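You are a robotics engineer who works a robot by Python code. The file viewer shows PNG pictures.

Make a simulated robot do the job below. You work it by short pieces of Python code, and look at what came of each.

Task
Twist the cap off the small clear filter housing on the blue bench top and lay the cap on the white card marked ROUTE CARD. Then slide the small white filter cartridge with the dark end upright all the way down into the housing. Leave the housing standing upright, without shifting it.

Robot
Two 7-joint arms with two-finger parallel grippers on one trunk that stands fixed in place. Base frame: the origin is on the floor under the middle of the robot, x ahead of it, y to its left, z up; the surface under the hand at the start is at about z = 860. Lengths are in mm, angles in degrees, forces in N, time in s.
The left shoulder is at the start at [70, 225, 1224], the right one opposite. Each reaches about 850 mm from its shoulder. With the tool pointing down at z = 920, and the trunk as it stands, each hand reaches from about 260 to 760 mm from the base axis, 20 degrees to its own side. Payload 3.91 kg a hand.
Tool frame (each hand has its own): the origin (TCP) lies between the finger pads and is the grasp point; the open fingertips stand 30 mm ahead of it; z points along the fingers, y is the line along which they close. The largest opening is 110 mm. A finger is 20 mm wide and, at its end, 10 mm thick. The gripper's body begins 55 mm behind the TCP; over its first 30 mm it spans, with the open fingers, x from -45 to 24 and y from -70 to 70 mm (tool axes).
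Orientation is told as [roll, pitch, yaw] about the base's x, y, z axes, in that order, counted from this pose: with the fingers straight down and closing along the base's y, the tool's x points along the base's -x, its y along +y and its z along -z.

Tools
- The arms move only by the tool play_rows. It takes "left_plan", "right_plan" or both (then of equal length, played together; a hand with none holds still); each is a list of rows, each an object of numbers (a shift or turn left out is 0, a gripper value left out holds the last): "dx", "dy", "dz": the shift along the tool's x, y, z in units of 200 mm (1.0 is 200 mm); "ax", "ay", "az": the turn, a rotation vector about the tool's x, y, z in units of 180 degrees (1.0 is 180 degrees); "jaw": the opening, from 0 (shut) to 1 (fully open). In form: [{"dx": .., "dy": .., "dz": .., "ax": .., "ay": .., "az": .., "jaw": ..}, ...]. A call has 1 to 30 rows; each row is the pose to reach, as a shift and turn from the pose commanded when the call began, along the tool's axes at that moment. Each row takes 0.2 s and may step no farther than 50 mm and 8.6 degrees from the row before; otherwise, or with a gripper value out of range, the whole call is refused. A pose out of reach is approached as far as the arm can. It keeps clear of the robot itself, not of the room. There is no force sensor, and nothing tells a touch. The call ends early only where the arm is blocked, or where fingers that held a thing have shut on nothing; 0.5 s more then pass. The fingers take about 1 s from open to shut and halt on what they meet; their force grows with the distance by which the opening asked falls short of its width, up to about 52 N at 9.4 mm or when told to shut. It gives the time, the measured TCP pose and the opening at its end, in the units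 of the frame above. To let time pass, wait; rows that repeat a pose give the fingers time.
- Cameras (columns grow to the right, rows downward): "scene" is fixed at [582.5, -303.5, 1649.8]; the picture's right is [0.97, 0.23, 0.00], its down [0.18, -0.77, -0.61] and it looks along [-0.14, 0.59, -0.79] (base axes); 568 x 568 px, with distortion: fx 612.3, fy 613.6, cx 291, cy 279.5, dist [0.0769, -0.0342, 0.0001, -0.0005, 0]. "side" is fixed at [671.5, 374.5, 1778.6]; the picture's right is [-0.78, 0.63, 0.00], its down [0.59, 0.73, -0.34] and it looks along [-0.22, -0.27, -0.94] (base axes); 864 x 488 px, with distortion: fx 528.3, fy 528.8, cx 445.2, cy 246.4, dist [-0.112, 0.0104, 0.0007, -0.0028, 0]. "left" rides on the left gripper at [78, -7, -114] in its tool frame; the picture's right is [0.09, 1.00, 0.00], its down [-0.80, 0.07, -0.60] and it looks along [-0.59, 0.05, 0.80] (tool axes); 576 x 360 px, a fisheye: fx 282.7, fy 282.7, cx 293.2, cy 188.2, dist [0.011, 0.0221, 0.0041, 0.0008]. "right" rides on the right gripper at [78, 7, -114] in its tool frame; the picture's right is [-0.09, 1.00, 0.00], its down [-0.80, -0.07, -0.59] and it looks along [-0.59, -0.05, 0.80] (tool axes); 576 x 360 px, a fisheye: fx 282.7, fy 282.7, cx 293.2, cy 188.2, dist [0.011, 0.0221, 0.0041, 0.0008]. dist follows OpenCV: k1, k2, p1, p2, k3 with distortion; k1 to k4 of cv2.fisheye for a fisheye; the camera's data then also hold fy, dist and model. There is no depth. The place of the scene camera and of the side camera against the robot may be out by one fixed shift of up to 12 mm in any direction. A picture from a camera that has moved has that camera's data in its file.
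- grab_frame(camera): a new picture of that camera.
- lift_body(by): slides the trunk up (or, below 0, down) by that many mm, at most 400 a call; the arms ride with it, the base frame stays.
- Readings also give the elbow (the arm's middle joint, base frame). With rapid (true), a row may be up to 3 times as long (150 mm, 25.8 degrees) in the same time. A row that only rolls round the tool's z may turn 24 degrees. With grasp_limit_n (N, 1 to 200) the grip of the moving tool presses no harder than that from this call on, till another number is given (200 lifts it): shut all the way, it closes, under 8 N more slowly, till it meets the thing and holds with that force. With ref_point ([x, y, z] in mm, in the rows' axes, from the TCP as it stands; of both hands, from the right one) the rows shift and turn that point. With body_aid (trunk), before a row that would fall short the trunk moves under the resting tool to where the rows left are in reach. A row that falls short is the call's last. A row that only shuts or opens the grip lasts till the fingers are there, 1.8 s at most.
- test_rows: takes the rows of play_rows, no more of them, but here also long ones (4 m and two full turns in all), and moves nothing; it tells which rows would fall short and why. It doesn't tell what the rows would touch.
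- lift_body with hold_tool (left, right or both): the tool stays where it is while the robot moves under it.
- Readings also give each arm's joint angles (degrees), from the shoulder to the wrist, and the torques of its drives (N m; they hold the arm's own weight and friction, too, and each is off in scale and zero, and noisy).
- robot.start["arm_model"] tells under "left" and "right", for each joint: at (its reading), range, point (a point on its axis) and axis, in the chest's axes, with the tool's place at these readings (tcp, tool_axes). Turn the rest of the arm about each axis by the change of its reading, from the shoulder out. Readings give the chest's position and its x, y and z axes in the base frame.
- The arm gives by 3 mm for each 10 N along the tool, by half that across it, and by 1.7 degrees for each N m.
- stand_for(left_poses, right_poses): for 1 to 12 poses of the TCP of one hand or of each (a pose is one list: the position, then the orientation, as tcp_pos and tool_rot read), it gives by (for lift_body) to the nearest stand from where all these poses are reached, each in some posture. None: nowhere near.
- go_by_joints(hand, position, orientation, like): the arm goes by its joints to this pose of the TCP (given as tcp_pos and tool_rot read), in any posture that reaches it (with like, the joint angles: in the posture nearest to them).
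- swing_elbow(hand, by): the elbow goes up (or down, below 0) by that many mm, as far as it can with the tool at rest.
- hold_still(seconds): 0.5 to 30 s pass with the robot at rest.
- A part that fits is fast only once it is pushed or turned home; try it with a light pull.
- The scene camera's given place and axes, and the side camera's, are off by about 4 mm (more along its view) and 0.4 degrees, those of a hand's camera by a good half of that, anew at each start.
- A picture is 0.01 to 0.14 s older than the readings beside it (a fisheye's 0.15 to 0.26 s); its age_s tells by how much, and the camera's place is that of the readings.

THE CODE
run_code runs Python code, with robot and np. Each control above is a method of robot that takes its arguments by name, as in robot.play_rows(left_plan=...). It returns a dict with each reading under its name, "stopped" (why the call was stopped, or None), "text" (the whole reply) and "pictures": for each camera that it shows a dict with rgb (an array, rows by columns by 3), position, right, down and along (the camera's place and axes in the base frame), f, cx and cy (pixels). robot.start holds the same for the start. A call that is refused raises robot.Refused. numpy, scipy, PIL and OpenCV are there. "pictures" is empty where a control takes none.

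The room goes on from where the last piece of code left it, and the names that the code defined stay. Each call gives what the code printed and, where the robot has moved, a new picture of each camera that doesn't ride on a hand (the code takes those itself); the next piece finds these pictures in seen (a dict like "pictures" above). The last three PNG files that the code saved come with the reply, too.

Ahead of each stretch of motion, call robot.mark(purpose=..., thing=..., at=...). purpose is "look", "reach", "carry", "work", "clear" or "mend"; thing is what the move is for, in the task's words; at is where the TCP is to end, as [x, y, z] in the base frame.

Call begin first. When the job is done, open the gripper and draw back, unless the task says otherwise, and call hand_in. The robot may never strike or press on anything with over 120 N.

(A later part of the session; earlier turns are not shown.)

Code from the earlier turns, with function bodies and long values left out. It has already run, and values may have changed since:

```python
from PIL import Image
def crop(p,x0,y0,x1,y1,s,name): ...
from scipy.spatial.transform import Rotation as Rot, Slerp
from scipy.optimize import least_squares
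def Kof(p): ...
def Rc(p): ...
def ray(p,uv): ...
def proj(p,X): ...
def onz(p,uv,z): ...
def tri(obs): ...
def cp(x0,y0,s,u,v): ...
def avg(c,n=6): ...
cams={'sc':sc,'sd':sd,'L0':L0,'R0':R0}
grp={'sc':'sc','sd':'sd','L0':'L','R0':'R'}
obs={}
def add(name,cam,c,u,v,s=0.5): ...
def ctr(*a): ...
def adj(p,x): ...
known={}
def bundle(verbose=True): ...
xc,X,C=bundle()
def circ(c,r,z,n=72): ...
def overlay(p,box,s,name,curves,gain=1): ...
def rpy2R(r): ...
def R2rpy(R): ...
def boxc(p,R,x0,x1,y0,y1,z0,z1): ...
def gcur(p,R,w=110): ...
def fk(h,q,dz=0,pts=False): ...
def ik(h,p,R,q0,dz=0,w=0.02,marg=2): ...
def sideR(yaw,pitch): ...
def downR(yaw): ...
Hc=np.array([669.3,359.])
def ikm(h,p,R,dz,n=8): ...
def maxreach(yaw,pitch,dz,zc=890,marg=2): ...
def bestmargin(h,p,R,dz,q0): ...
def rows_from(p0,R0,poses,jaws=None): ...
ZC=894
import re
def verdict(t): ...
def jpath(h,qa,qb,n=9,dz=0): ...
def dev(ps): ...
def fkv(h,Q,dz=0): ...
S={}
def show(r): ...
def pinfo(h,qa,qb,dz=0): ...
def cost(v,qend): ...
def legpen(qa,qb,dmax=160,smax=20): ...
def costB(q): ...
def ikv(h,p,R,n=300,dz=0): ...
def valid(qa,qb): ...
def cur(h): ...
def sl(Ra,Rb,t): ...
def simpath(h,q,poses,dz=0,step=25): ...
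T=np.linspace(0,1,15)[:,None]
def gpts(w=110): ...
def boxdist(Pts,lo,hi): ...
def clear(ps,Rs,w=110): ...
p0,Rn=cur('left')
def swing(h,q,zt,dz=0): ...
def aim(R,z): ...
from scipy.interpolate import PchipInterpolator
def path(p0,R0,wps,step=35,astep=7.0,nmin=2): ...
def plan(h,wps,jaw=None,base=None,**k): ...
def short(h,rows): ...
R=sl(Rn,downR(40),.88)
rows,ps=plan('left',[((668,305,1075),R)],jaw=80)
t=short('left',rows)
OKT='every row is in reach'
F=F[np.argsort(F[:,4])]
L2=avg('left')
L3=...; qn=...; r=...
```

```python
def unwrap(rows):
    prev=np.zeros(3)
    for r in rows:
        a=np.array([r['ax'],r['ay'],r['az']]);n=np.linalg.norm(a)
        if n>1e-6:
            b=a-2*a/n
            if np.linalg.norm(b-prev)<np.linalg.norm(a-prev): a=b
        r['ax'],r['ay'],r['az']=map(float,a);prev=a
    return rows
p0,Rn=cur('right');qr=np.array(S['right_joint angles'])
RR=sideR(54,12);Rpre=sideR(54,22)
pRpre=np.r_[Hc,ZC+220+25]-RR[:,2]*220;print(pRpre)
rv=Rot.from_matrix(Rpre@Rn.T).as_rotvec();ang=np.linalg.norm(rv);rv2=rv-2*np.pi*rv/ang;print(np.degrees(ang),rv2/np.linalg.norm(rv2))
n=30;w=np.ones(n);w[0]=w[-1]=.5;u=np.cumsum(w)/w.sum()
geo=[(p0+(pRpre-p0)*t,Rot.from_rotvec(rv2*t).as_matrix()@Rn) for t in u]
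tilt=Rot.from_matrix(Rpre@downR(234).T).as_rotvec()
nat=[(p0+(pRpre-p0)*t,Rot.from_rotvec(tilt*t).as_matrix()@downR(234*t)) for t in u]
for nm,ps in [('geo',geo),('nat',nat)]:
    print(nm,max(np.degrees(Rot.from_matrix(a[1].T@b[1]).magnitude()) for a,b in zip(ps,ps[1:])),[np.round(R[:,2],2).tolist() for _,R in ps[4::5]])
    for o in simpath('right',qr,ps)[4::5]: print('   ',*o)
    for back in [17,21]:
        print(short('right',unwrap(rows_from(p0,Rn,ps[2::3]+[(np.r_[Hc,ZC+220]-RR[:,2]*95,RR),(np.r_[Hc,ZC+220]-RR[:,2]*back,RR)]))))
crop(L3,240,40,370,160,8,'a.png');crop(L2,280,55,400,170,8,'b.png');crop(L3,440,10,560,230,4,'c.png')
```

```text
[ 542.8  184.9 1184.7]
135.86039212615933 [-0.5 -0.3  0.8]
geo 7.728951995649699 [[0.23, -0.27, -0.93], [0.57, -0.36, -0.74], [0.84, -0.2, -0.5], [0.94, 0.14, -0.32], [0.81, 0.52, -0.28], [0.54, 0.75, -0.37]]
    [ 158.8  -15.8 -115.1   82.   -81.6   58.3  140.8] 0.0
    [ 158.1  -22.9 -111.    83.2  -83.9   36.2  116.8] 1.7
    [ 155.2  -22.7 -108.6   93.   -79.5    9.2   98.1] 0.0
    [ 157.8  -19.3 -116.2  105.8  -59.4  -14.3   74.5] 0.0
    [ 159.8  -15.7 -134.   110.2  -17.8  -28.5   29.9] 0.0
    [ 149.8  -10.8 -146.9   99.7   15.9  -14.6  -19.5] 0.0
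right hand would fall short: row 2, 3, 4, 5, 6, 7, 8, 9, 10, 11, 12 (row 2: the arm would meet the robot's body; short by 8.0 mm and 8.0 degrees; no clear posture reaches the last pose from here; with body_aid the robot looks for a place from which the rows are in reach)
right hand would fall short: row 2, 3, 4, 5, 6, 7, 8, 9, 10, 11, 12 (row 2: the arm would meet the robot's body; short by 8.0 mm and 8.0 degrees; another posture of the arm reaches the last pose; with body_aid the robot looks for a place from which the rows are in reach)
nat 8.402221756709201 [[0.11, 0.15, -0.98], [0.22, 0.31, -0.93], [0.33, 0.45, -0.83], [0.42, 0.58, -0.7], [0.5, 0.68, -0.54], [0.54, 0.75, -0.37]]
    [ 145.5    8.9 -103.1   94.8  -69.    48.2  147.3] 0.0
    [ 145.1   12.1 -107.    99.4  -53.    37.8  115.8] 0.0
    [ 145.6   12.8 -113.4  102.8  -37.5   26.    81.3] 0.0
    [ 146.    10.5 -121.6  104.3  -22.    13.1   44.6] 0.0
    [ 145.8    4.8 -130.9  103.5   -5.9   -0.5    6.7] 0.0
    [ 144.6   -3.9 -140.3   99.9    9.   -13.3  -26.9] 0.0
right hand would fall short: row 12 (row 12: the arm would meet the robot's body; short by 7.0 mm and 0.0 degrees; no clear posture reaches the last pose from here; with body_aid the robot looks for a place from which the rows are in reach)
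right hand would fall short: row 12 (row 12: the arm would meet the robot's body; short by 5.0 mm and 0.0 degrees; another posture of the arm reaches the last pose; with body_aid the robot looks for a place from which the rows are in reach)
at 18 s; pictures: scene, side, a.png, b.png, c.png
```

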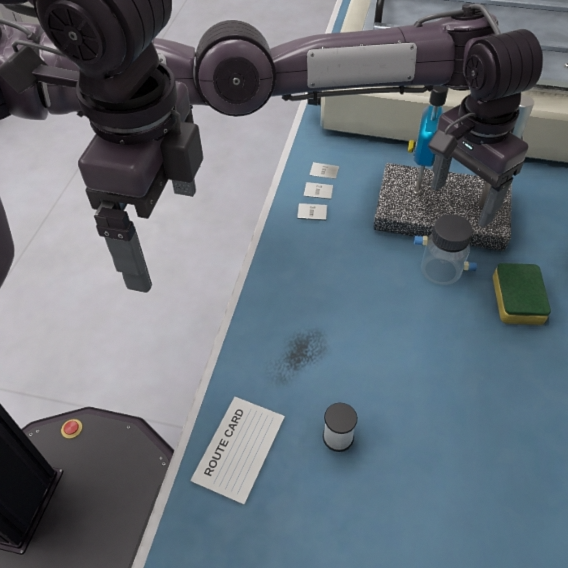

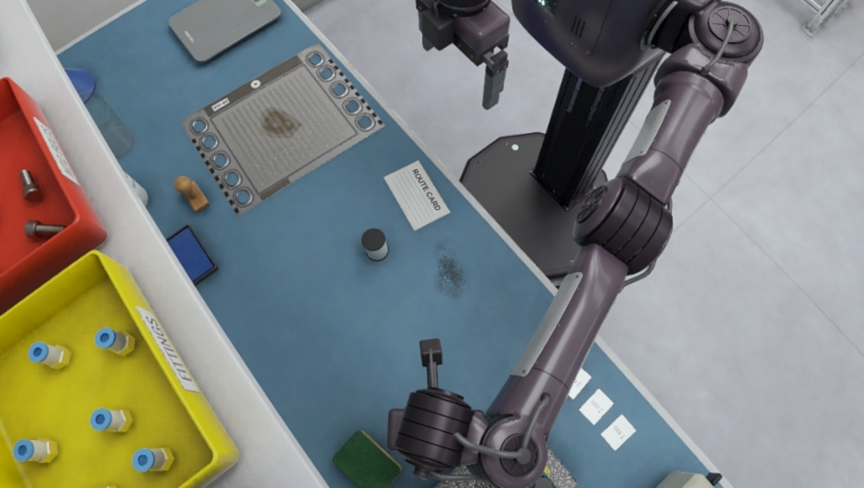

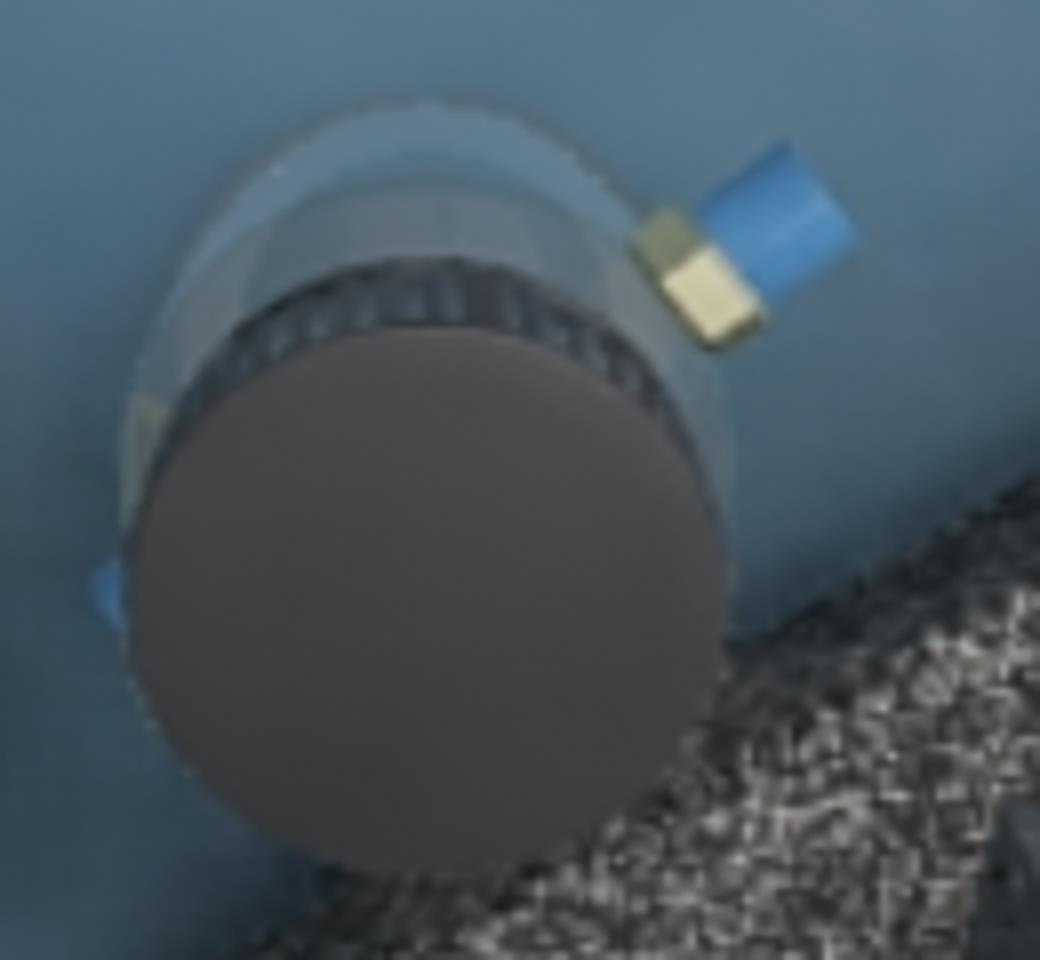

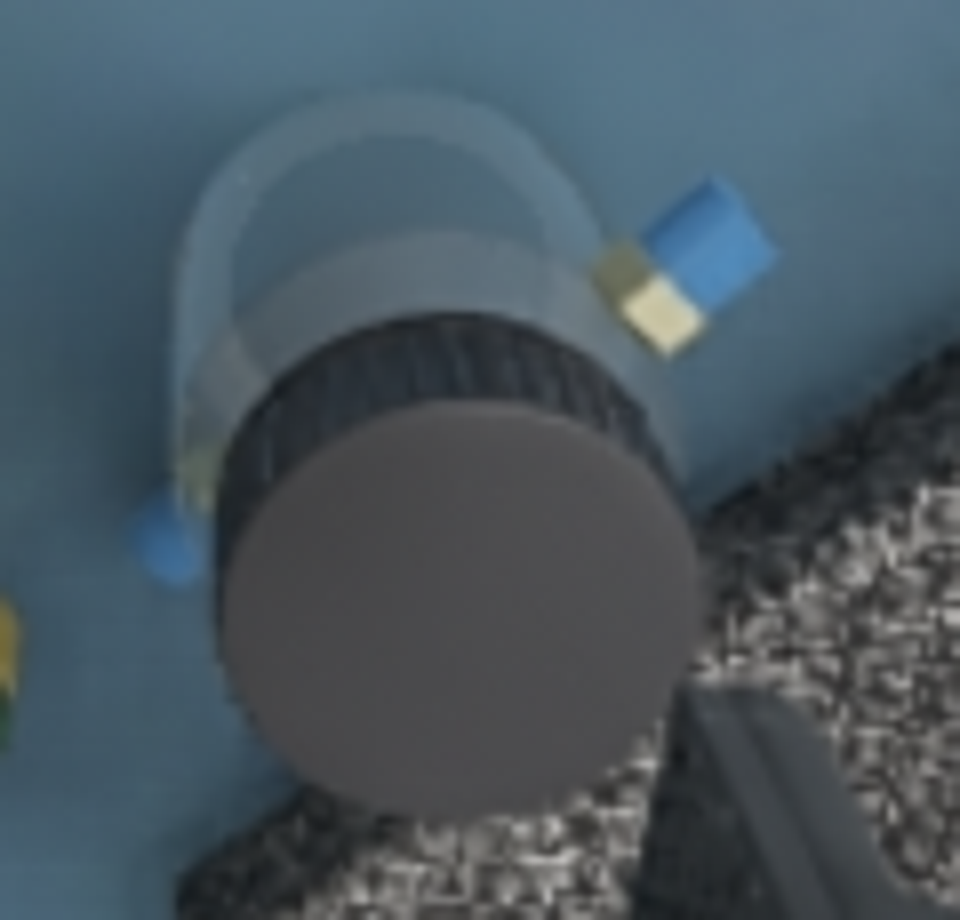

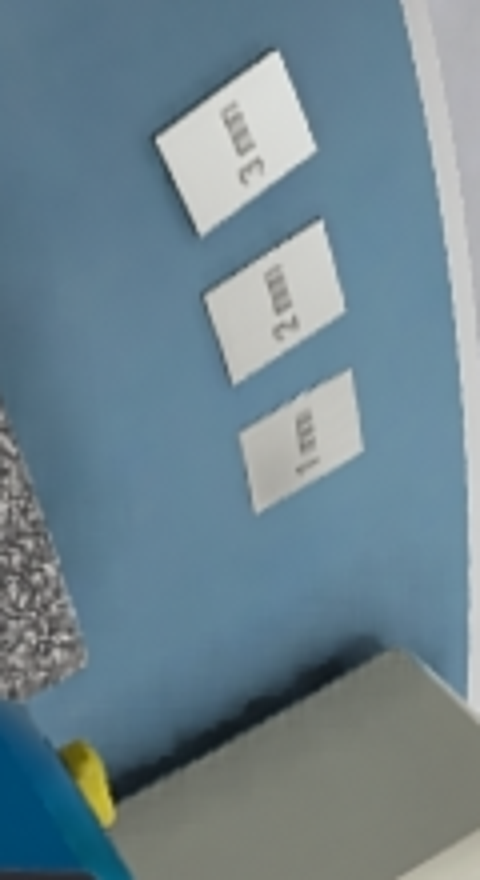

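```python
pl0,Rl0=cur('left')
def test2(Lp,Rp):
    n=max(len(Lp),len(Rp));Lp=Lp+[Lp[-1]]*(n-len(Lp));Rp=Rp+[Rp[-1]]*(n-len(Rp))
    t=robot.test_rows(left_plan=unwrap(rows_from(*cur('left'),Lp)),right_plan=unwrap(rows_from(*cur('right'),Rp)))['text']
    return re.sub(r'; with body_aid[^)]*| \(1 is at the shoulder\)','',t)
for dz in [220,250,275]:
  for yaw,pit in [(54,12),(54,9),(58,10)]:
    for back in [10,15,20]:
        R=sideR(yaw,pit)
        Rp=nat[5::6]+[(np.r_[Hc,ZC+dz]-R[:,2]*95,R),(np.r_[Hc,ZC+dz]-R[:,2]*back,R)]
        Lp=[(np.r_[Hc,1000+dz],downR(50))]
        print(dz,yaw,pit,back,test2(Lp,Rp))
```

```text
220 54 12 10 right hand would fall short: row 7 (row 7: the arm would meet the robot's body; short by 14.0 mm and 0.0 degrees; no clear posture reaches the last pose from here)
220 54 12 15 right hand would fall short: row 7 (row 7: the arm would meet the robot's body; short by 8.0 mm and 0.0 degrees; no clear posture reaches the last pose from here)
220 54 12 20 right hand would fall short: row 7 (row 7: the arm would meet the robot's body; short by 4.0 mm and 0.0 degrees; another posture of the arm reaches the last pose)
220 54 9 10 right hand would fall short: row 7 (row 7: the arm would meet the robot's body; short by 11.0 mm and 0.0 degrees; no clear posture reaches the last pose from here)
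220 54 9 15 right hand would fall short: row 7 (row 7: the arm would meet the robot's body; short by 7.0 mm and 0.0 degrees; no clear posture reaches the last pose from here)
220 54 9 20 right hand would fall short: row 7 (row 7: the arm would meet the robot's body; short by 3.0 mm and 0.0 degrees; another posture of the arm reaches the last pose)
220 58 10 10 right hand would fall short: row 7 (row 7: the arm would meet the robot's body; short by 12.0 mm and 0.0 degrees; no clear posture reaches the last pose from here)
220 58 10 15 right hand would fall short: row 7 (row 7: the arm would meet the robot's body; short by 7.0 mm and 0.0 degrees; no clear posture reaches the last pose from here)
220 58 10 20 every row is in reach
250 54 12 10 right hand would fall short: row 7 (row 7: the arm would meet the robot's body; short by 14.0 mm and 0.0 degrees; no clear posture reaches the last pose from here)
250 54 12 15 right hand would fall short: row 7 (row 7: the arm would meet the robot's body; short by 8.0 mm and 0.0 degrees; no clear posture reaches the last pose from here)
250 54 12 20 every row is in reach
250 54 9 10 right hand would fall short: row 7 (row 7: the arm would meet the robot's body; short by 11.0 mm and 0.0 degrees; no clear posture reaches the last pose from here)
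250 54 9 15 right hand would fall short: row 7 (row 7: the arm would meet the robot's body; short by 5.0 mm and 0.0 degrees; another posture of the arm reaches the last pose)
250 54 9 20 every row is in reach
250 58 10 10 right hand would fall short: row 7 (row 7: the arm would meet the robot's body; short by 11.0 mm and 0.0 degrees; no clear posture reaches the last pose from here)
250 58 10 15 right hand would fall short: row 7 (row 7: the arm would meet the robot's body; short by 7.0 mm and 0.0 degrees; another posture of the arm reaches the last pose)
250 58 10 20 every row is in reach
275 54 12 10 right hand would fall short: row 7 (row 7: the arm would meet the robot's body; short by 14.0 mm and 0.0 degrees; no clear posture reaches the last pose from here)
275 54 12 15 right hand would fall short: row 7 (row 7: the arm would meet the robot's body; short by 9.0 mm and 0.0 degrees; no clear posture reaches the last pose from here)
275 54 12 20 right hand would fall short: row 7 (row 7: the arm would meet the robot's body; short by 4.0 mm and 0.0 degrees; the last pose is in reach with the trunk moved by 50.0 mm)
275 54 9 10 right hand would fall short: row 7 (row 7: the arm would meet the robot's body; short by 11.0 mm and 0.0 degrees; no clear posture reaches the last pose from here)
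275 54 9 15 right hand would fall short: row 7 (row 7: the arm would meet the robot's body; short by 7.0 mm and 0.0 degrees; no clear posture reaches the last pose from here)
275 54 9 20 every row is in reach
275 58 10 10 right hand would fall short: row 7 (row 7: the arm would meet the robot's body; short by 11.0 mm and 0.0 degrees; no clear posture reaches the last pose from here)
275 58 10 15 right hand would fall short: row 7 (row 7: the arm would meet the robot's body; short by 7.0 mm and 0.0 degrees; no clear posture reaches the last pose from here)
275 58 10 20 every row is in reach
at 18 s; pictures: scene, side
```

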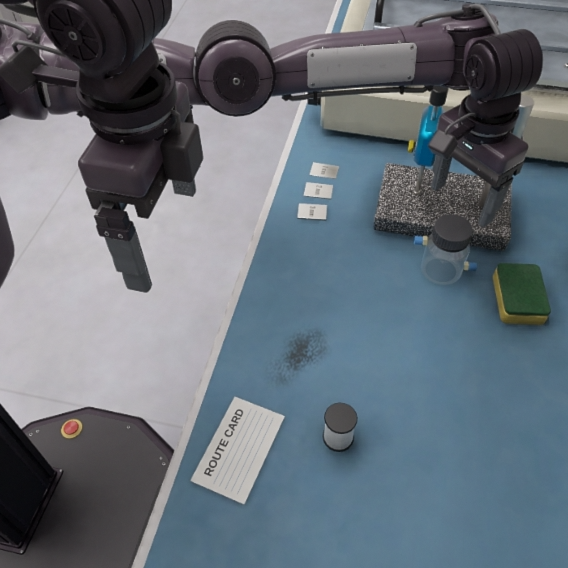

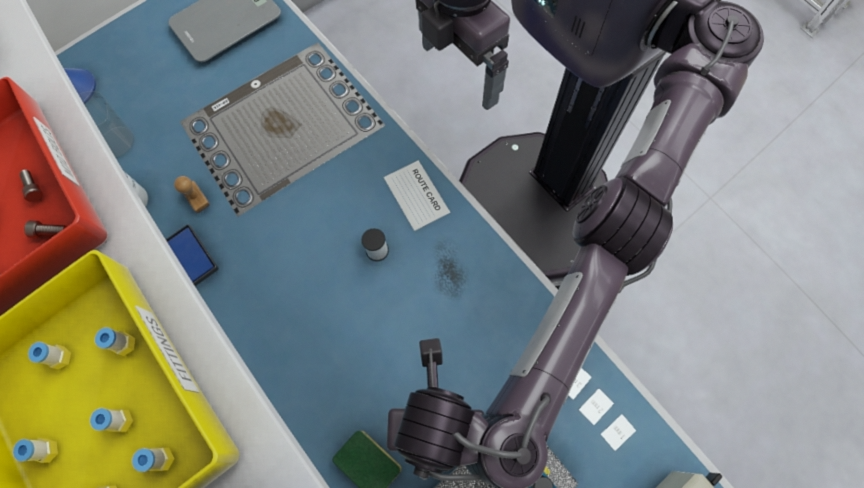

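```python
def fitcirc(p,uvs,z):
    Q=np.array([onz(p,uv,z)[:2] for uv in uvs]);s=least_squares(lambda x:np.linalg.norm(Q-x[:2],axis=1)-x[2],np.r_[Q.mean(0),25]);return s.x,np.abs(s.fun).max()
cams['L2']=L2;cams['L3']=L3;grp['L2']=grp['L3']='L'
for nm,c,pts in [('L3',(240,40,8),[(430,324),(128,600),(729,590),(430,877),(220,400),(640,400),(215,793),(640,797)]),('L2',(280,55,8),[(470,398),(222,615),(703,600),(465,820),(300,458),(635,458),(295,765),(630,762)])]:
    pa=adj(cams[nm],xc[12:18]);x,e=fitcirc(pa,[cp(*c,u,v) for u,v in pts],959.5);print(x,e)
    obs['cap'].append((nm,proj(pa,np.r_[x[:2],959.5])[0],.7))
add('fhi','L3',(240,40,8),821,187,1);add('fhi','L2',(280,55,8),747,215,1)
c=(440,10,4)
add('s3','L3',c,*ctr(277,50,318,149,202,238,157,139),.8);add('s2','L3',c,*ctr(321,219,346,309,234,386,203,297),.8);add('s1','L3',c,*ctr(351,369,364,449,256,515,238,436),.8);add('yel','L3',c,86,782,1.5)
xc,X,C=bundle()
R=sideR(55,10);dz=235
Rp=nat[5::6]+[(np.r_[Hc,895+dz]-R[:,2]*95,R),(np.r_[Hc,895+dz]-R[:,2]*23,R)]
for ys in [[40,30,20,10,0,-10,-20,-30,-60,-100,-150],[80,110,130,135,140,145,150,160]]:
    Lp=[(np.r_[Hc,1010+dz],downR(50))]*7+[(np.r_[Hc,972+dz],downR(y)) for y in [50]+ys]
    print(ys,'(first is row 9)',test2(Lp,Rp))
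```

```text
[669.5 358.9  27.5] 0.15826238795316172
[668.6 357.3  27.5] 0.5976793283905977
cost 11.44312188359056
[[-1.12, 0.73, 0.22, 0.13, -0.09, 0.21], [0.27, 0.52, 2.57, -0.05, -0.02, 0.06], [0.46, -0.49, 1.07, 0.01, 0.22, 0.03], [-0.39, 0.73, -0.81, -0.06, -0.0, 0.11]] [-5.  -2.1 -7. ]
cTL [383.7 -61.3 857.2] [1.2 1.5 1.7] [[-0.1, 0.3], [0.2, 0.2], [0.1, -0.2], [0.3, 0.2]]
cTR [405.8  65.  857.3] [1.1 1.3 1.7] [[-0.0, -0.0], [-0.0, 0.2], [0.1, -0.2], [-0.3, 0.2]]
cBR [482.3  51.9 857.2] [1.1 1.3 1.7] [[0.2, -0.3], [-0.1, -0.1], [0.2, -0.0], [-0.5, -0.2]]
cBL [460.  -74.5 857.2] [1.2 1.5 1.7] [[0.1, -0.1], [-0.1, -0.4], [0.3, 0.2], [-0.1, -0.3]]
cart [558.2  39.6 914.6] [1.1 1.3 1.7] [[-0.2, 0.1], [0.1, 0.2], [-0.1, 0.3], [0.1, -0.0]]
s3 [439.3 440.7 859.6] [0.9 0.8 1.7] [[0.2, -0.3], [0.1, -0.1], [-0.2, -0.1], [0.2, 0.2], [-0.1, -0.2]]
s2 [439.4 495.7 858.6] [0.9 0.8 1.7] [[0.2, -0.2], [-0.1, -0.0], [-0.1, -0.1], [0.3, 0.2], [0.3, -0.2]]
s1 [439.4 550.8 857.7] [0.9 0.8 1.7] [[0.1, -0.1], [-0.1, -0.0], [0.1, -0.1], [0.2, 0.4], [0.3, -0.3]]
cap [669.7 359.5 957. ] [0.8 1.  2. ] [[-0.2, 0.2], [0.1, 0.0], [-0.0, -0.4], [-0.1, 0.9]]
fhi [617.8 354.1 922.1] [0.8 0.9 2. ] [[-0.2, 0.1], [-0.1, -0.2], [-0.0, -0.2], [0.4, -0.0], [-0.0, -0.3], [-0.1, 0.8]]
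flo [722.3 364.2 874.3] [1.4 1.8 3.5] [[-0.2, -0.0], [-0.2, 0.1]]
yel [586.9 490.5 990.1] [1.1 1.3 2. ] [[-0.2, 0.5], [-0.0, 0.0], [0.1, 0.0], [0.1, 0.5]]
[40, 30, 20, 10, 0, -10, -20, -30, -60, -100, -150] (first is row 9) left hand would fall short: row 13, 14, 15, 16, 17, 18, 19 (row 13: the arm would meet the robot's body; short by 0.0 mm and 12.0 degrees; another posture of the arm reaches the last pose)
[80, 110, 130, 135, 140, 145, 150, 160] (first is row 9) left hand would fall short: row 14, 15, 16 (row 14: joint 4, 6, 7 at its end; short by 2.0 mm and 5.0 degrees; another posture of the arm reaches the last pose)
at 18 s; pictures: scene, side
```

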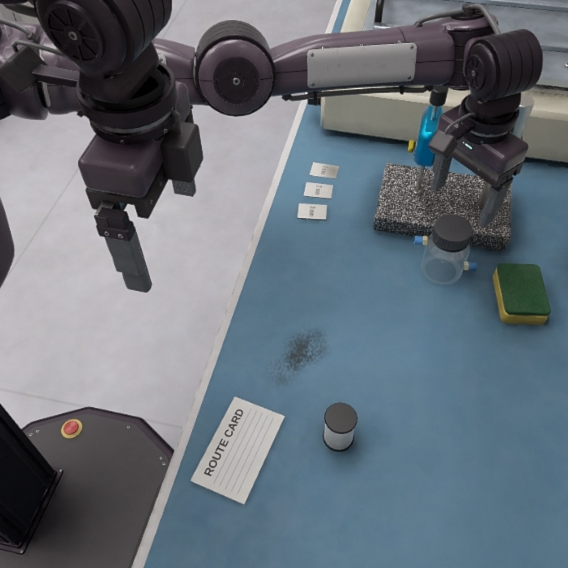

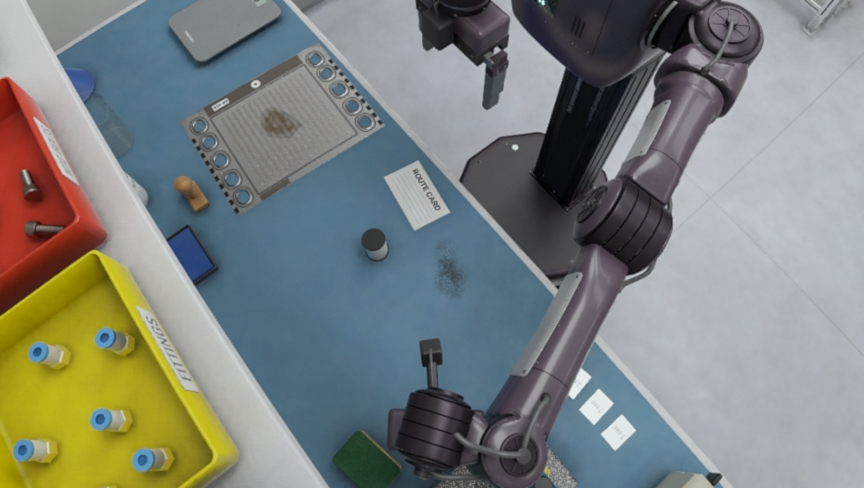

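```python
Hc=np.array([669.7,359.3]);ZB=857.0
Lp=[(pl0+(np.r_[Hc,1000]-pl0)*t,sl(Rl0,downR(30),t)) for t in u]
rowsL=rows_from(pl0,Rl0,Lp);rowsR=unwrap(rows_from(*cur('right'),nat,[104/110]*30))
t=robot.test_rows(left_plan=rowsL,right_plan=rowsR)['text'];print(t)
if t==OKT:
    robot.mark(purpose='reach',thing='filter housing',at=[543,185,950])
    r=robot.play_rows(left_plan=rowsL,right_plan=rowsR);show(r)
    print(short('left',rows_from(*cur('left'),[(np.r_[Hc,1235],downR(30))])))
```

```text
every row is in reach
t 25.0 stopped None chest [5.6, 1.7, 1224.0]
  left [670.1, 358.2, 1000.5] [0.2, 0.3, 30.1] w 80.2 q [78.6, 17.6, 13.7, 13.8, -74.3, -100.6, 84.2] tau [22.47, 0.97, 0.76, 7.44, -0.24, -0.16, 0.17] elb [351.9, 316.3, 1189.0]
  right [541.6, 186.3, 1185.4] [0.3, 68.2, -125.8] w 104.0 q [134.6, 7.2, -126.8, 101.8, -3.7, -13.9, -39.7] tau [16.06, 4.59, 6.33, -6.06, 1.15, -0.75, -0.02] elb [288.1, -243.7, 1429.2]
   ["left joints allow a turn about the tool's z of: [50.0, -210.0]", "right joints allow a turn about the tool's z of: [300.0, -150.0]"]
every row is in reach
at 25 s; pictures: scene, side
```

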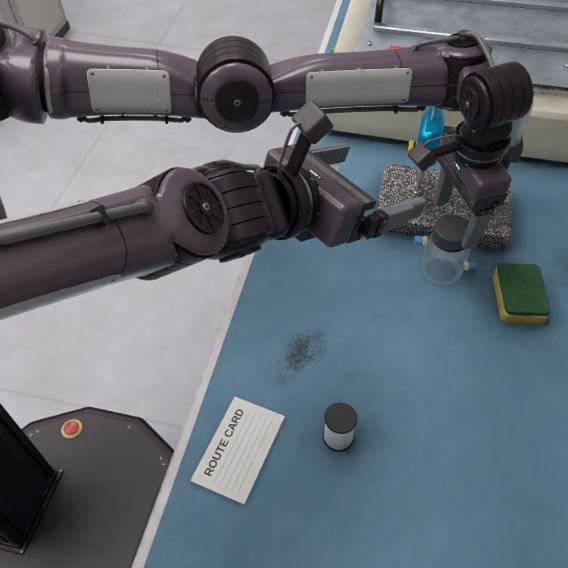

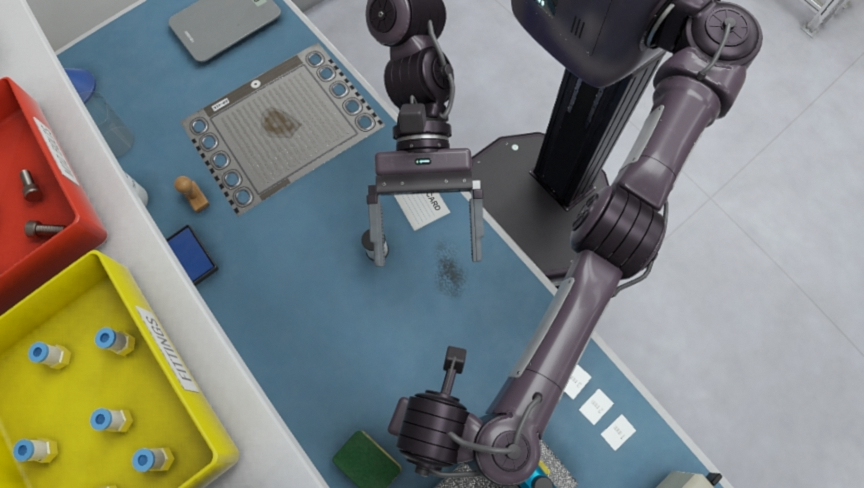

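```python
R1=avg('right');L4=avg('left')
robot.mark(purpose='reach',thing='filter housing',at=[542,186,955])
r=robot.lift_body(by=-230,hold_tool='left');show(r)
R2=avg('right');L5=avg('left')
aL=lambda p:adj(p,xc[12:18]);aR=lambda p:adj(p,xc[18:24])
cur_=[circ(Hc,27.7,957.5),circ(Hc,31,ZB),circ(Hc,28,936),X['fhi'][None]]
overlay(aR(R2),(0,0,576,360),2,'a.png',cur_);overlay(aL(L5),(0,0,576,360),2,'b.png',cur_)
```

```text
t 29.0 stopped None chest [4.0, 1.2, 993.4]
  left [668.9, 357.7, 1001.6] [0.2, 0.3, 30.1] w 80.2 q [106.1, 16.1, 13.3, 2.8, -43.6, -115.6, 59.0] tau [21.18, -1.55, 0.36, 7.06, -0.25, 0.0, 0.16] elb [342.1, 312.9, 1093.6]
  right [540.8, 184.3, 955.5] [0.4, 68.2, -125.6] w 104.0 q [134.2, 7.3, -126.5, 101.5, -3.9, -13.8, -40.1] tau [15.05, 3.88, 6.27, -6.47, 1.37, -0.72, -0.12] elb [291.6, -249.8, 1194.8]
at 29 s; pictures: scene, side, a.png, b.png
```

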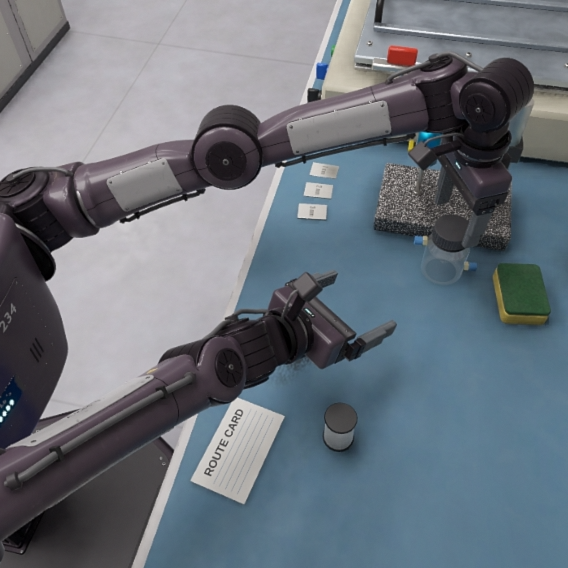

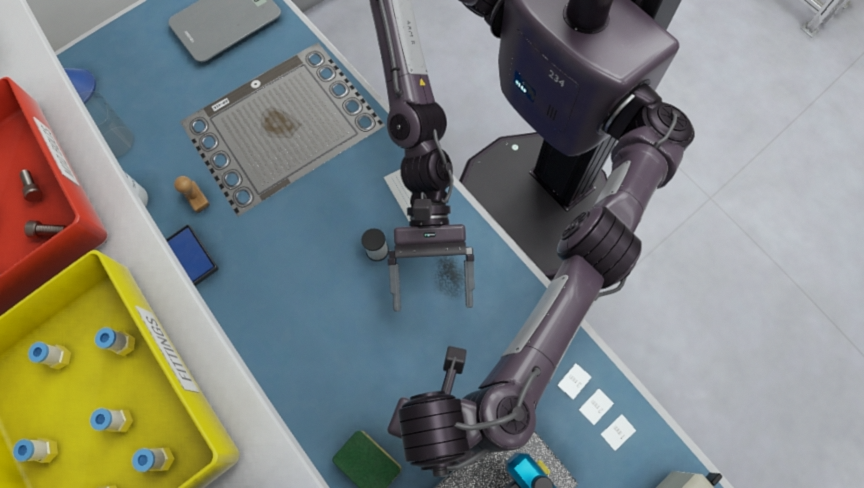

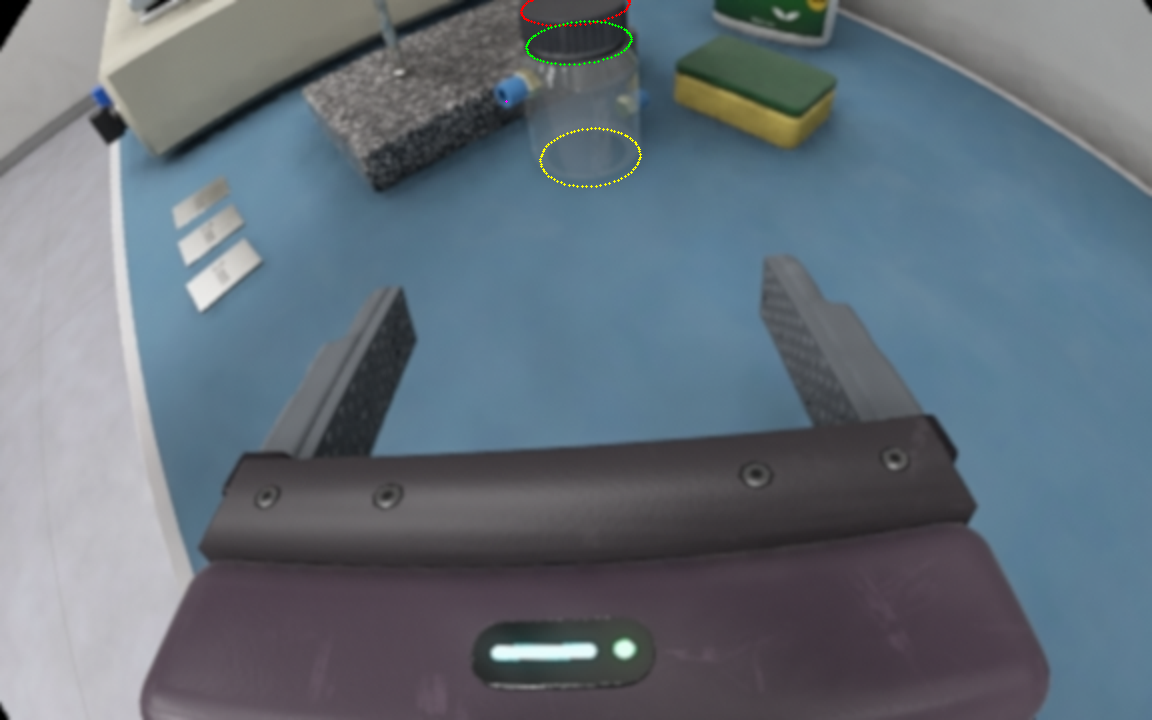

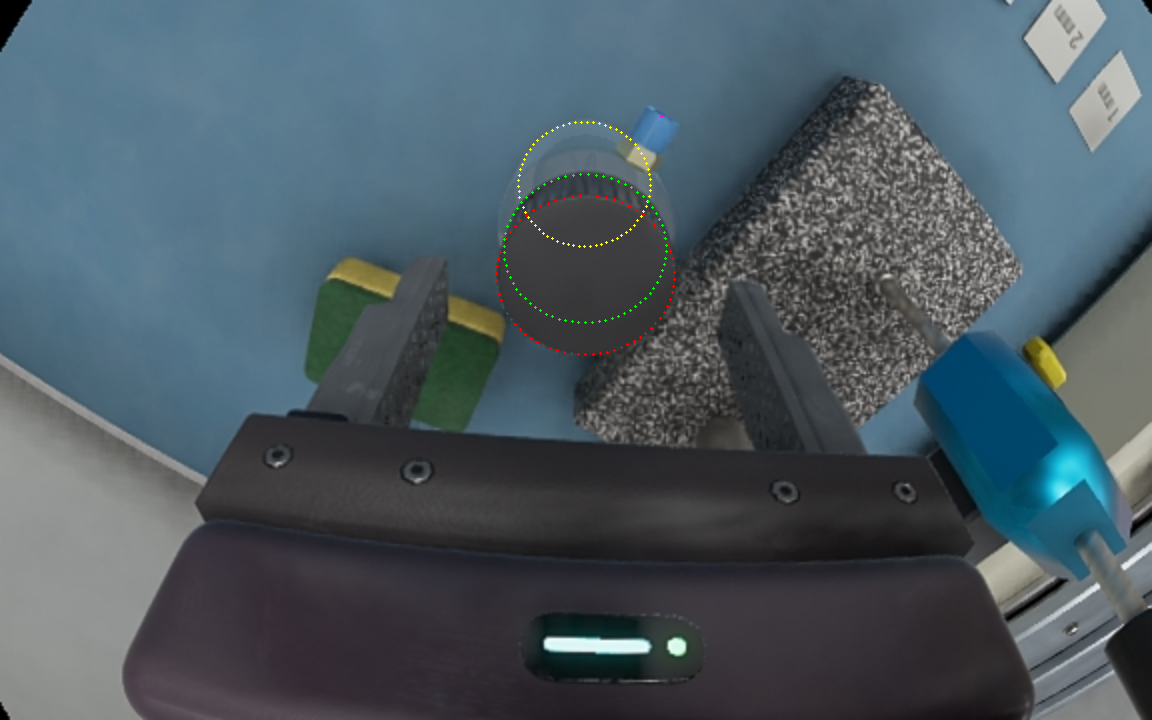

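```python
crop(R2,230,0,340,110,8,'a.png');crop(R2,75,75,145,165,10,'b.png')
pr,Rr=cur('right')
overlay(aR(R2),(160,110,440,220),4,'c.png',gcur(pr,Rr,104)[1:3],1.3)
```

```text
at 29 s; pictures: a.png, b.png, c.png
```

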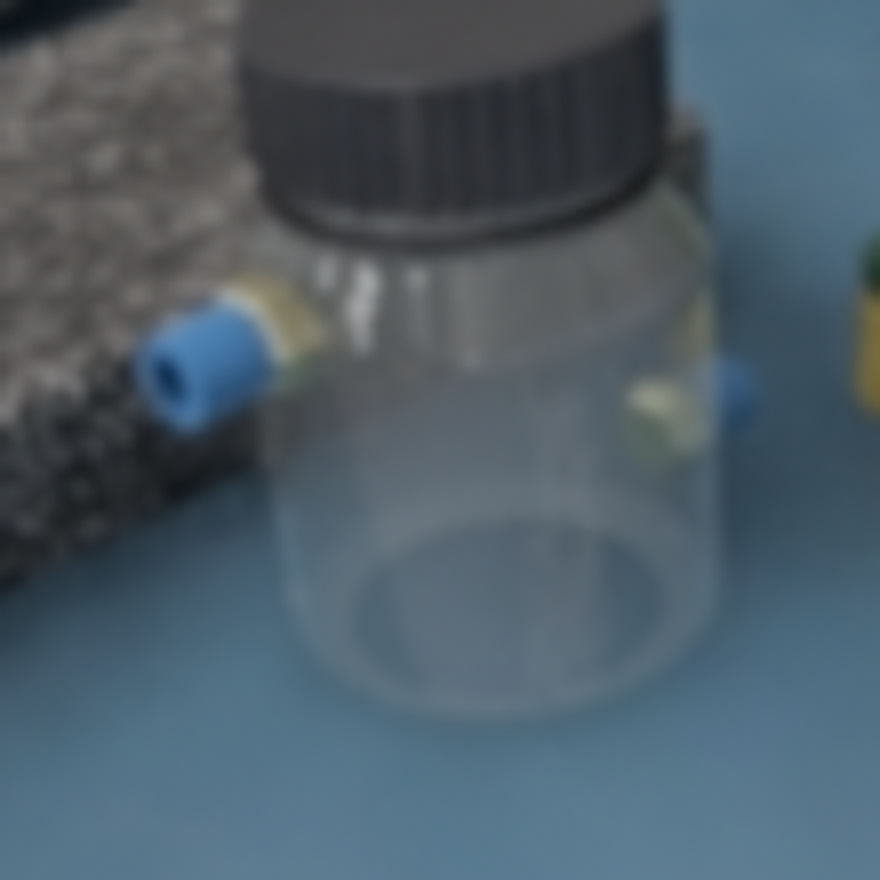

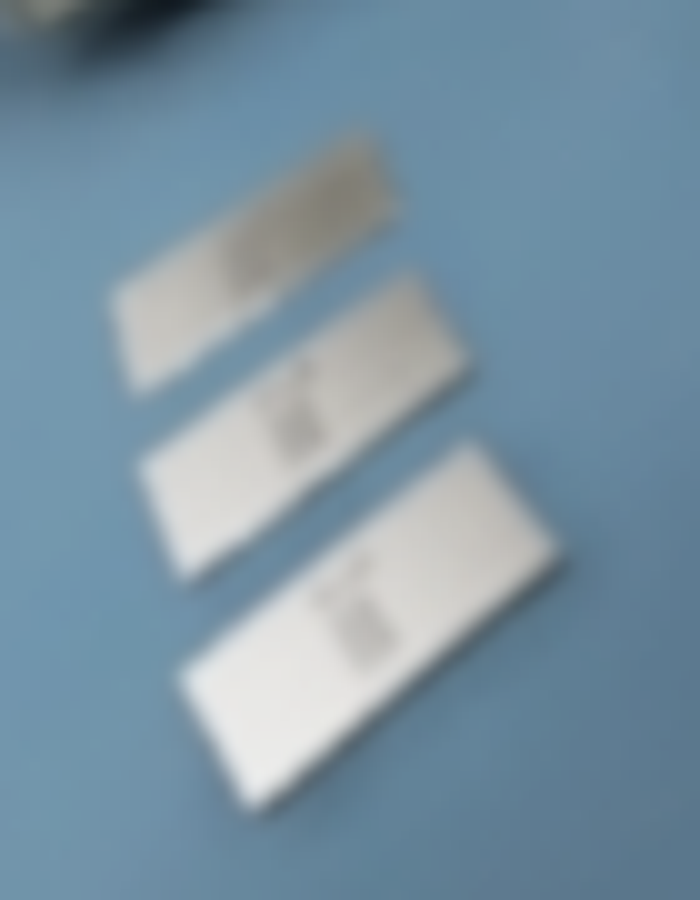

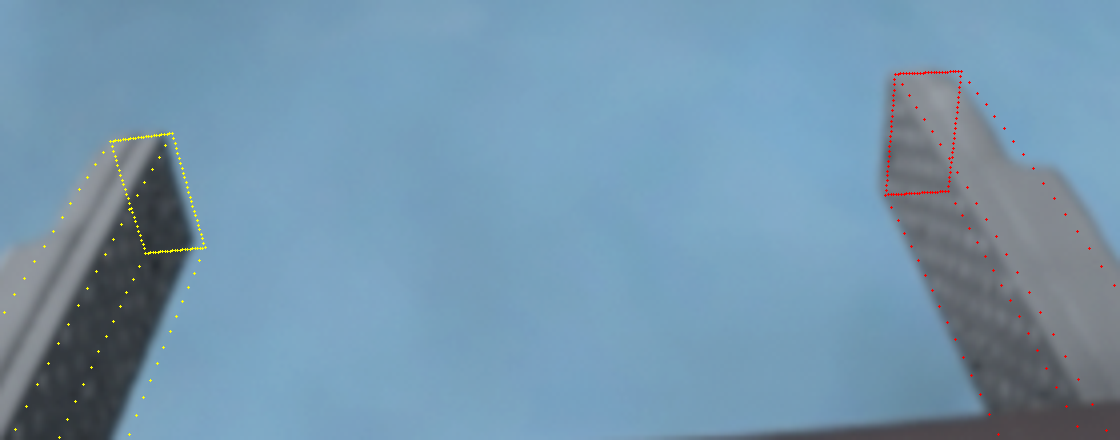

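```python
cams['R2']=R2;grp['R2']='R'
add('fhi','R2',(230,0,8),168,382,.8)
def dg(a,b,c,d):
    a,b,c,d=[np.r_[x,1.] for x in(a,b,c,d)];x=np.cross(np.cross(a,c),np.cross(b,d));return x[:2]/x[2]
c=(75,75,10)
add('s1','R2',c,*dg((108,295),(362,122),(402,205),(133,400)),.8);add('s2','R2',c,*dg((137,465),(415,265),(473,358),(183,582)),.8);add('s3','R2',c,*dg((177,680),(472,436),(563,548),(252,815)),.8)
c=(160,110,4)
for nm,tp,uv in [('rf1',(10,-52,30),(164,130)),('rf2',(-10,-52,30),(195,243)),('rf3',(10,52,30),(889,71)),('rf4',(-10,52,30),(881,192))]:
    known[nm]=pr+Rr@np.array(tp);add(nm,'R2',c,*uv,.7)
xc,X,C=bundle()
pl,Rl=cur('left')
overlay(aL(L5),(180,110,420,220),5,'a.png',gcur(pl,Rl,80.2)[1:3],1.5);crop(L5,180,110,420,220,5,'b.png')
Hc=X['cap'][:2];zt=X['cap'][2];ZB=X['cTL'][2]-.4
overlay(aR(R2),(230,0,340,110),8,'c.png',[circ(Hc,27.7,zt),circ(Hc,31,ZB),circ(Hc,27.7,zt-17),X['fhi'][None]],1.5)
```

```text
cost 14.92491919728758
[[-0.97, 0.47, 0.98, 0.15, -0.05, 0.18], [0.26, 0.43, 2.87, -0.05, -0.06, 0.06], [0.77, 0.55, 1.11, -0.06, 0.23, 0.02], [0.56, 0.91, -0.22, -0.18, 0.07, 0.1]] [-5.  -0.8 -7.5]
cTL [385.1 -59.5 859. ] [0.8 0.8 0.8] [[-0.1, 0.3], [0.1, 0.2], [0.1, -0.2], [0.3, 0.2]]
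cTR [407.   66.4 859.1] [0.7 0.7 0.9] [[-0.1, -0.0], [-0.0, 0.2], [0.1, -0.2], [-0.2, 0.1]]
cBR [483.3  53.3 859. ] [0.7 0.7 0.9] [[0.2, -0.3], [-0.1, -0.1], [0.2, -0.0], [-0.4, -0.2]]
cBL [461.1 -72.7 859. ] [0.8 0.8 0.9] [[0.1, -0.1], [-0.1, -0.3], [0.3, 0.2], [-0.1, -0.3]]
cart [559.   41.1 916.2] [0.8 0.7 1.1] [[-0.2, 0.1], [0.1, 0.1], [-0.1, 0.2], [0.1, 0.0]]
s3 [440.4 441.1 861.3] [0.6 0.6 0.9] [[0.2, -0.3], [0.1, -0.0], [-0.1, -0.0], [0.3, 0.3], [-0.2, -0.4], [-0.3, 0.1]]
s2 [440.6 496.  860.4] [0.6 0.7 0.9] [[0.3, -0.2], [-0.2, 0.0], [-0.0, -0.0], [0.4, 0.4], [0.2, -0.2], [-0.5, 0.5]]
s1 [440.5 550.9 859.5] [0.7 0.8 0.9] [[0.1, -0.0], [-0.1, 0.0], [0.1, -0.0], [0.3, 0.5], [0.2, -0.3], [-0.1, 0.4]]
cap [670.  360.3 958.3] [0.6 0.9 1.6] [[-0.3, 0.3], [0.2, 0.0], [-0.2, -0.4], [-0.0, 0.9]]
fhi [618.1 354.9 924.4] [0.6 0.7 1. ] [[-0.3, -0.2], [0.0, -0.3], [-0.0, -0.1], [0.6, 0.1], [0.1, -0.3], [0.2, 0.9], [0.6, 0.2]]
flo [722.6 364.9 876.1] [1.3 1.7 3.2] [[-0.2, -0.0], [-0.2, 0.1]]
yel [587.4 490.8 991.6] [1.  1.3 1.5] [[-0.3, 0.5], [-0.0, -0.0], [0.0, 0.1], [0.1, 0.6]]
rf1 [[-0.1, -0.1]]
rf2 [[0.4, 0.2]]
rf3 [[0.0, -0.4]]
rf4 [[-0.3, -0.2]]
at 29 s; pictures: a.png, b.png, c.png
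```

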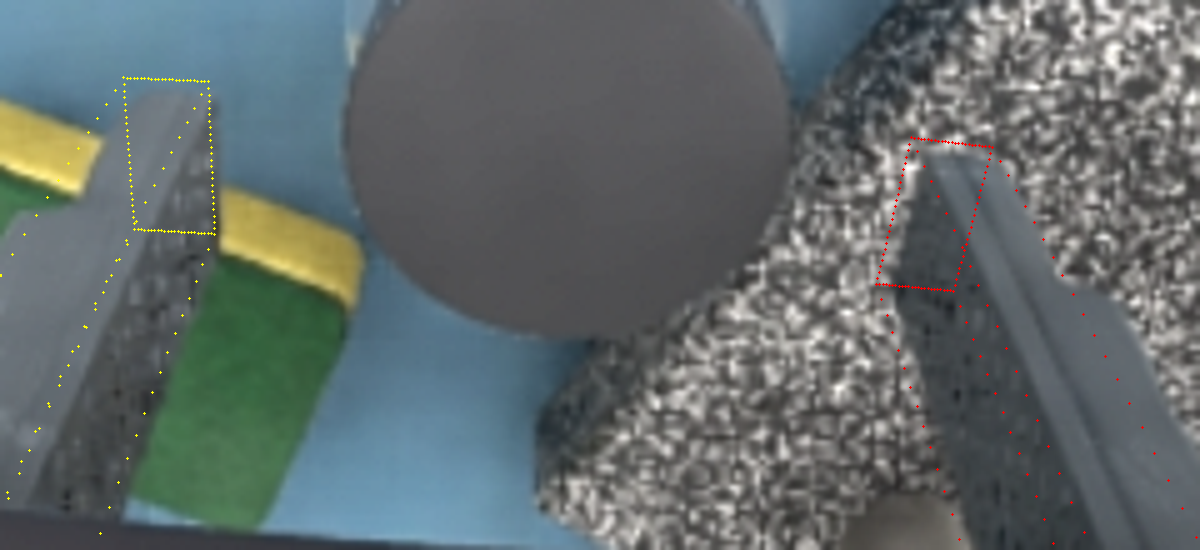

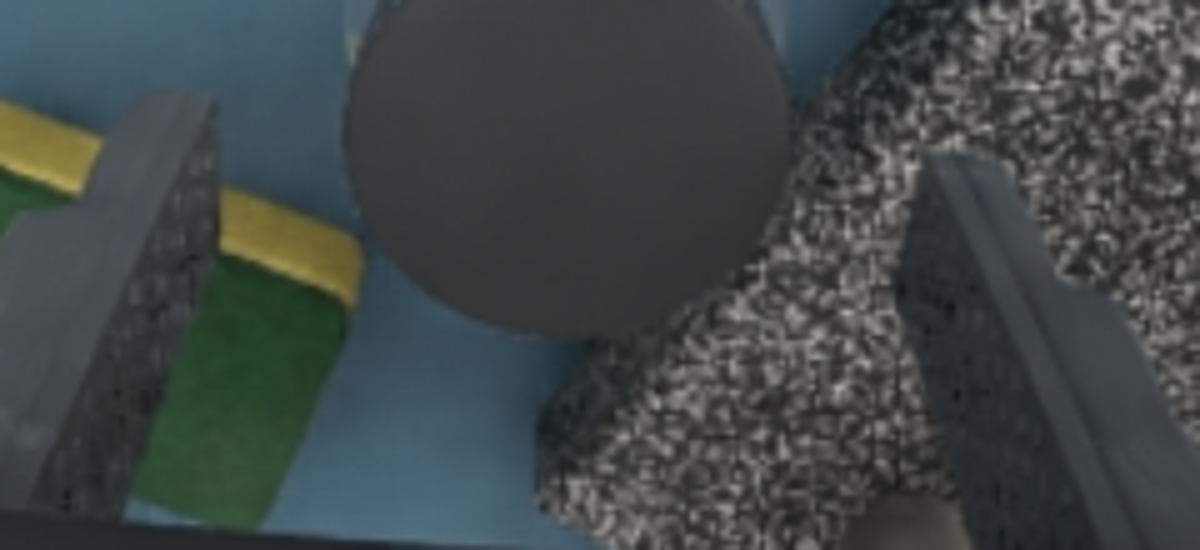

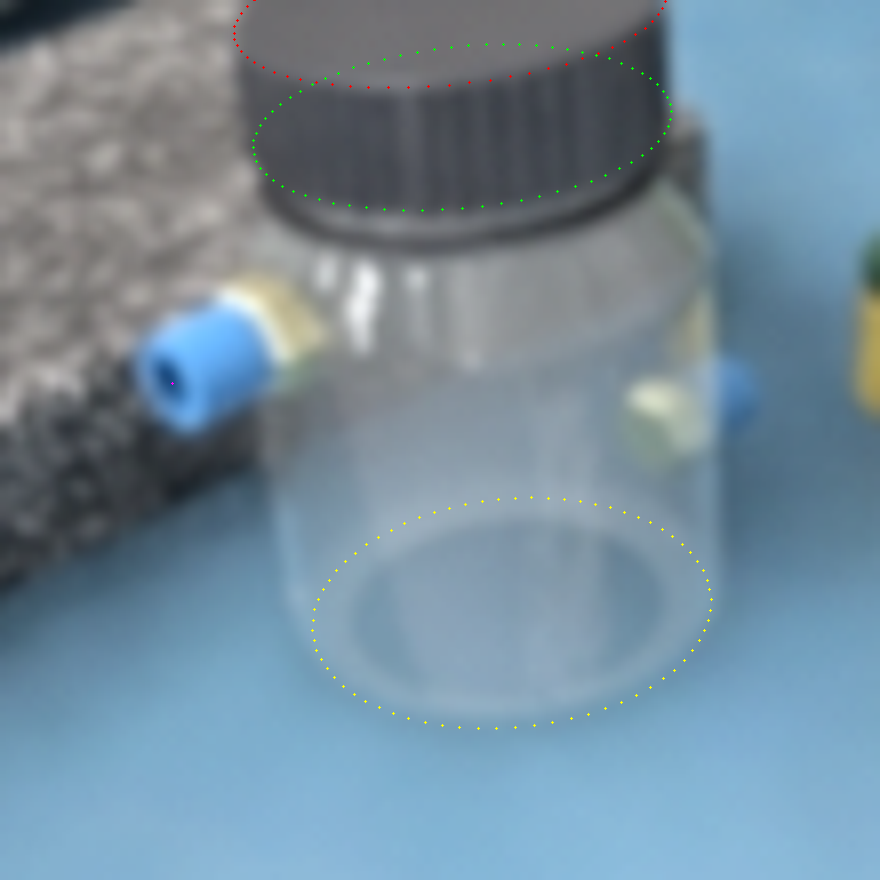

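```python
cams['L5']=L5;grp['L5']='L';c=(180,110,5)
for nm,tp,uv in [('lf1',(9.5,-40.5,29.5),(216,90)),('lf2',(-9.5,-40.5,29.5),(221,238)),('lf3',(9.5,40.5,29.5),(925,150)),('lf4',(-9.5,40.5,29.5),(892,287))]:
    known[nm]=pl+Rl@np.array(tp);add(nm,'L5',c,*uv,.5)
pa=aL(L5);x,e=fitcirc(pa,[cp(*c,u_,v) for u_,v in [(344,135),(791,135),(570,339),(390,10),(745,10),(400,268),(720,287)]],958.5);print(x,e)
obs['cap'].append(('L5',proj(pa,np.r_[x[:2],958.5])[0],.8))
xc,X,C=bundle(False);print(np.round(xc[12:24],2).tolist(),X['cap'],X['fhi'],X['cTL'],X['cart'])
Hc=X['cap'][:2].copy();ZT=958.5;ZB=858.7;ZC=896.5
for yaw,pit in [(55,10),(57,10),(55,11)]:
  for back in [14,17,19,21,23]:
    R=sideR(yaw,pit);g=np.r_[Hc,ZC]-R[:,2]*back
    print(yaw,pit,back,test2([(np.r_[Hc,1000],downR(30)),(np.r_[Hc,973],downR(18))],[(g-R[:,2]*70+[0,0,4],R),(g,R)]))
R=sideR(55,10);g=np.r_[Hc,ZC]-R[:,2]*21;print(g,clear(g[None],R[None],104))
```

```text
[669.7 360.3  28. ] 0.33760786049648317
[-0.7, -0.12, 0.85, -0.13, 0.32, 0.03, 0.69, 0.84, 0.06, -0.2, 0.04, 0.08] [670.4 359.3 958.2] [618.3 354.1 924.3] [385.3 -59.8 858.9] [559.1  40.7 916.1]
55 10 14 right hand would fall short: row 2 (row 2: the arm would meet the robot's body; short by 9.0 mm and 0.0 degrees; no clear posture reaches the last pose from here)
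55 10 17 every row is in reach
55 10 19 every row is in reach
55 10 21 every row is in reach
55 10 23 every row is in reach
57 10 14 right hand would fall short: row 2 (row 2: the arm would meet the robot's body; short by 9.0 mm and 0.0 degrees; no clear posture reaches the last pose from here)
57 10 17 every row is in reach
57 10 19 every row is in reach
57 10 21 every row is in reach
57 10 23 every row is in reach
55 11 14 right hand would fall short: row 2 (row 2: the arm would meet the robot's body; short by 9.0 mm and 0.0 degrees; no clear posture reaches the last pose from here)
55 11 17 every row is in reach
55 11 19 every row is in reach
55 11 21 every row is in reach
55 11 23 every row is in reach
[658.5 342.3 900.1] ({'gauge': 62, 'knob': 153, 'col': 69, 'granite': 21, 'shelf': 334, 'machine': 236, 'sponge': 24}, np.float64(7.2))
at 29 s; pictures: scene, side
```

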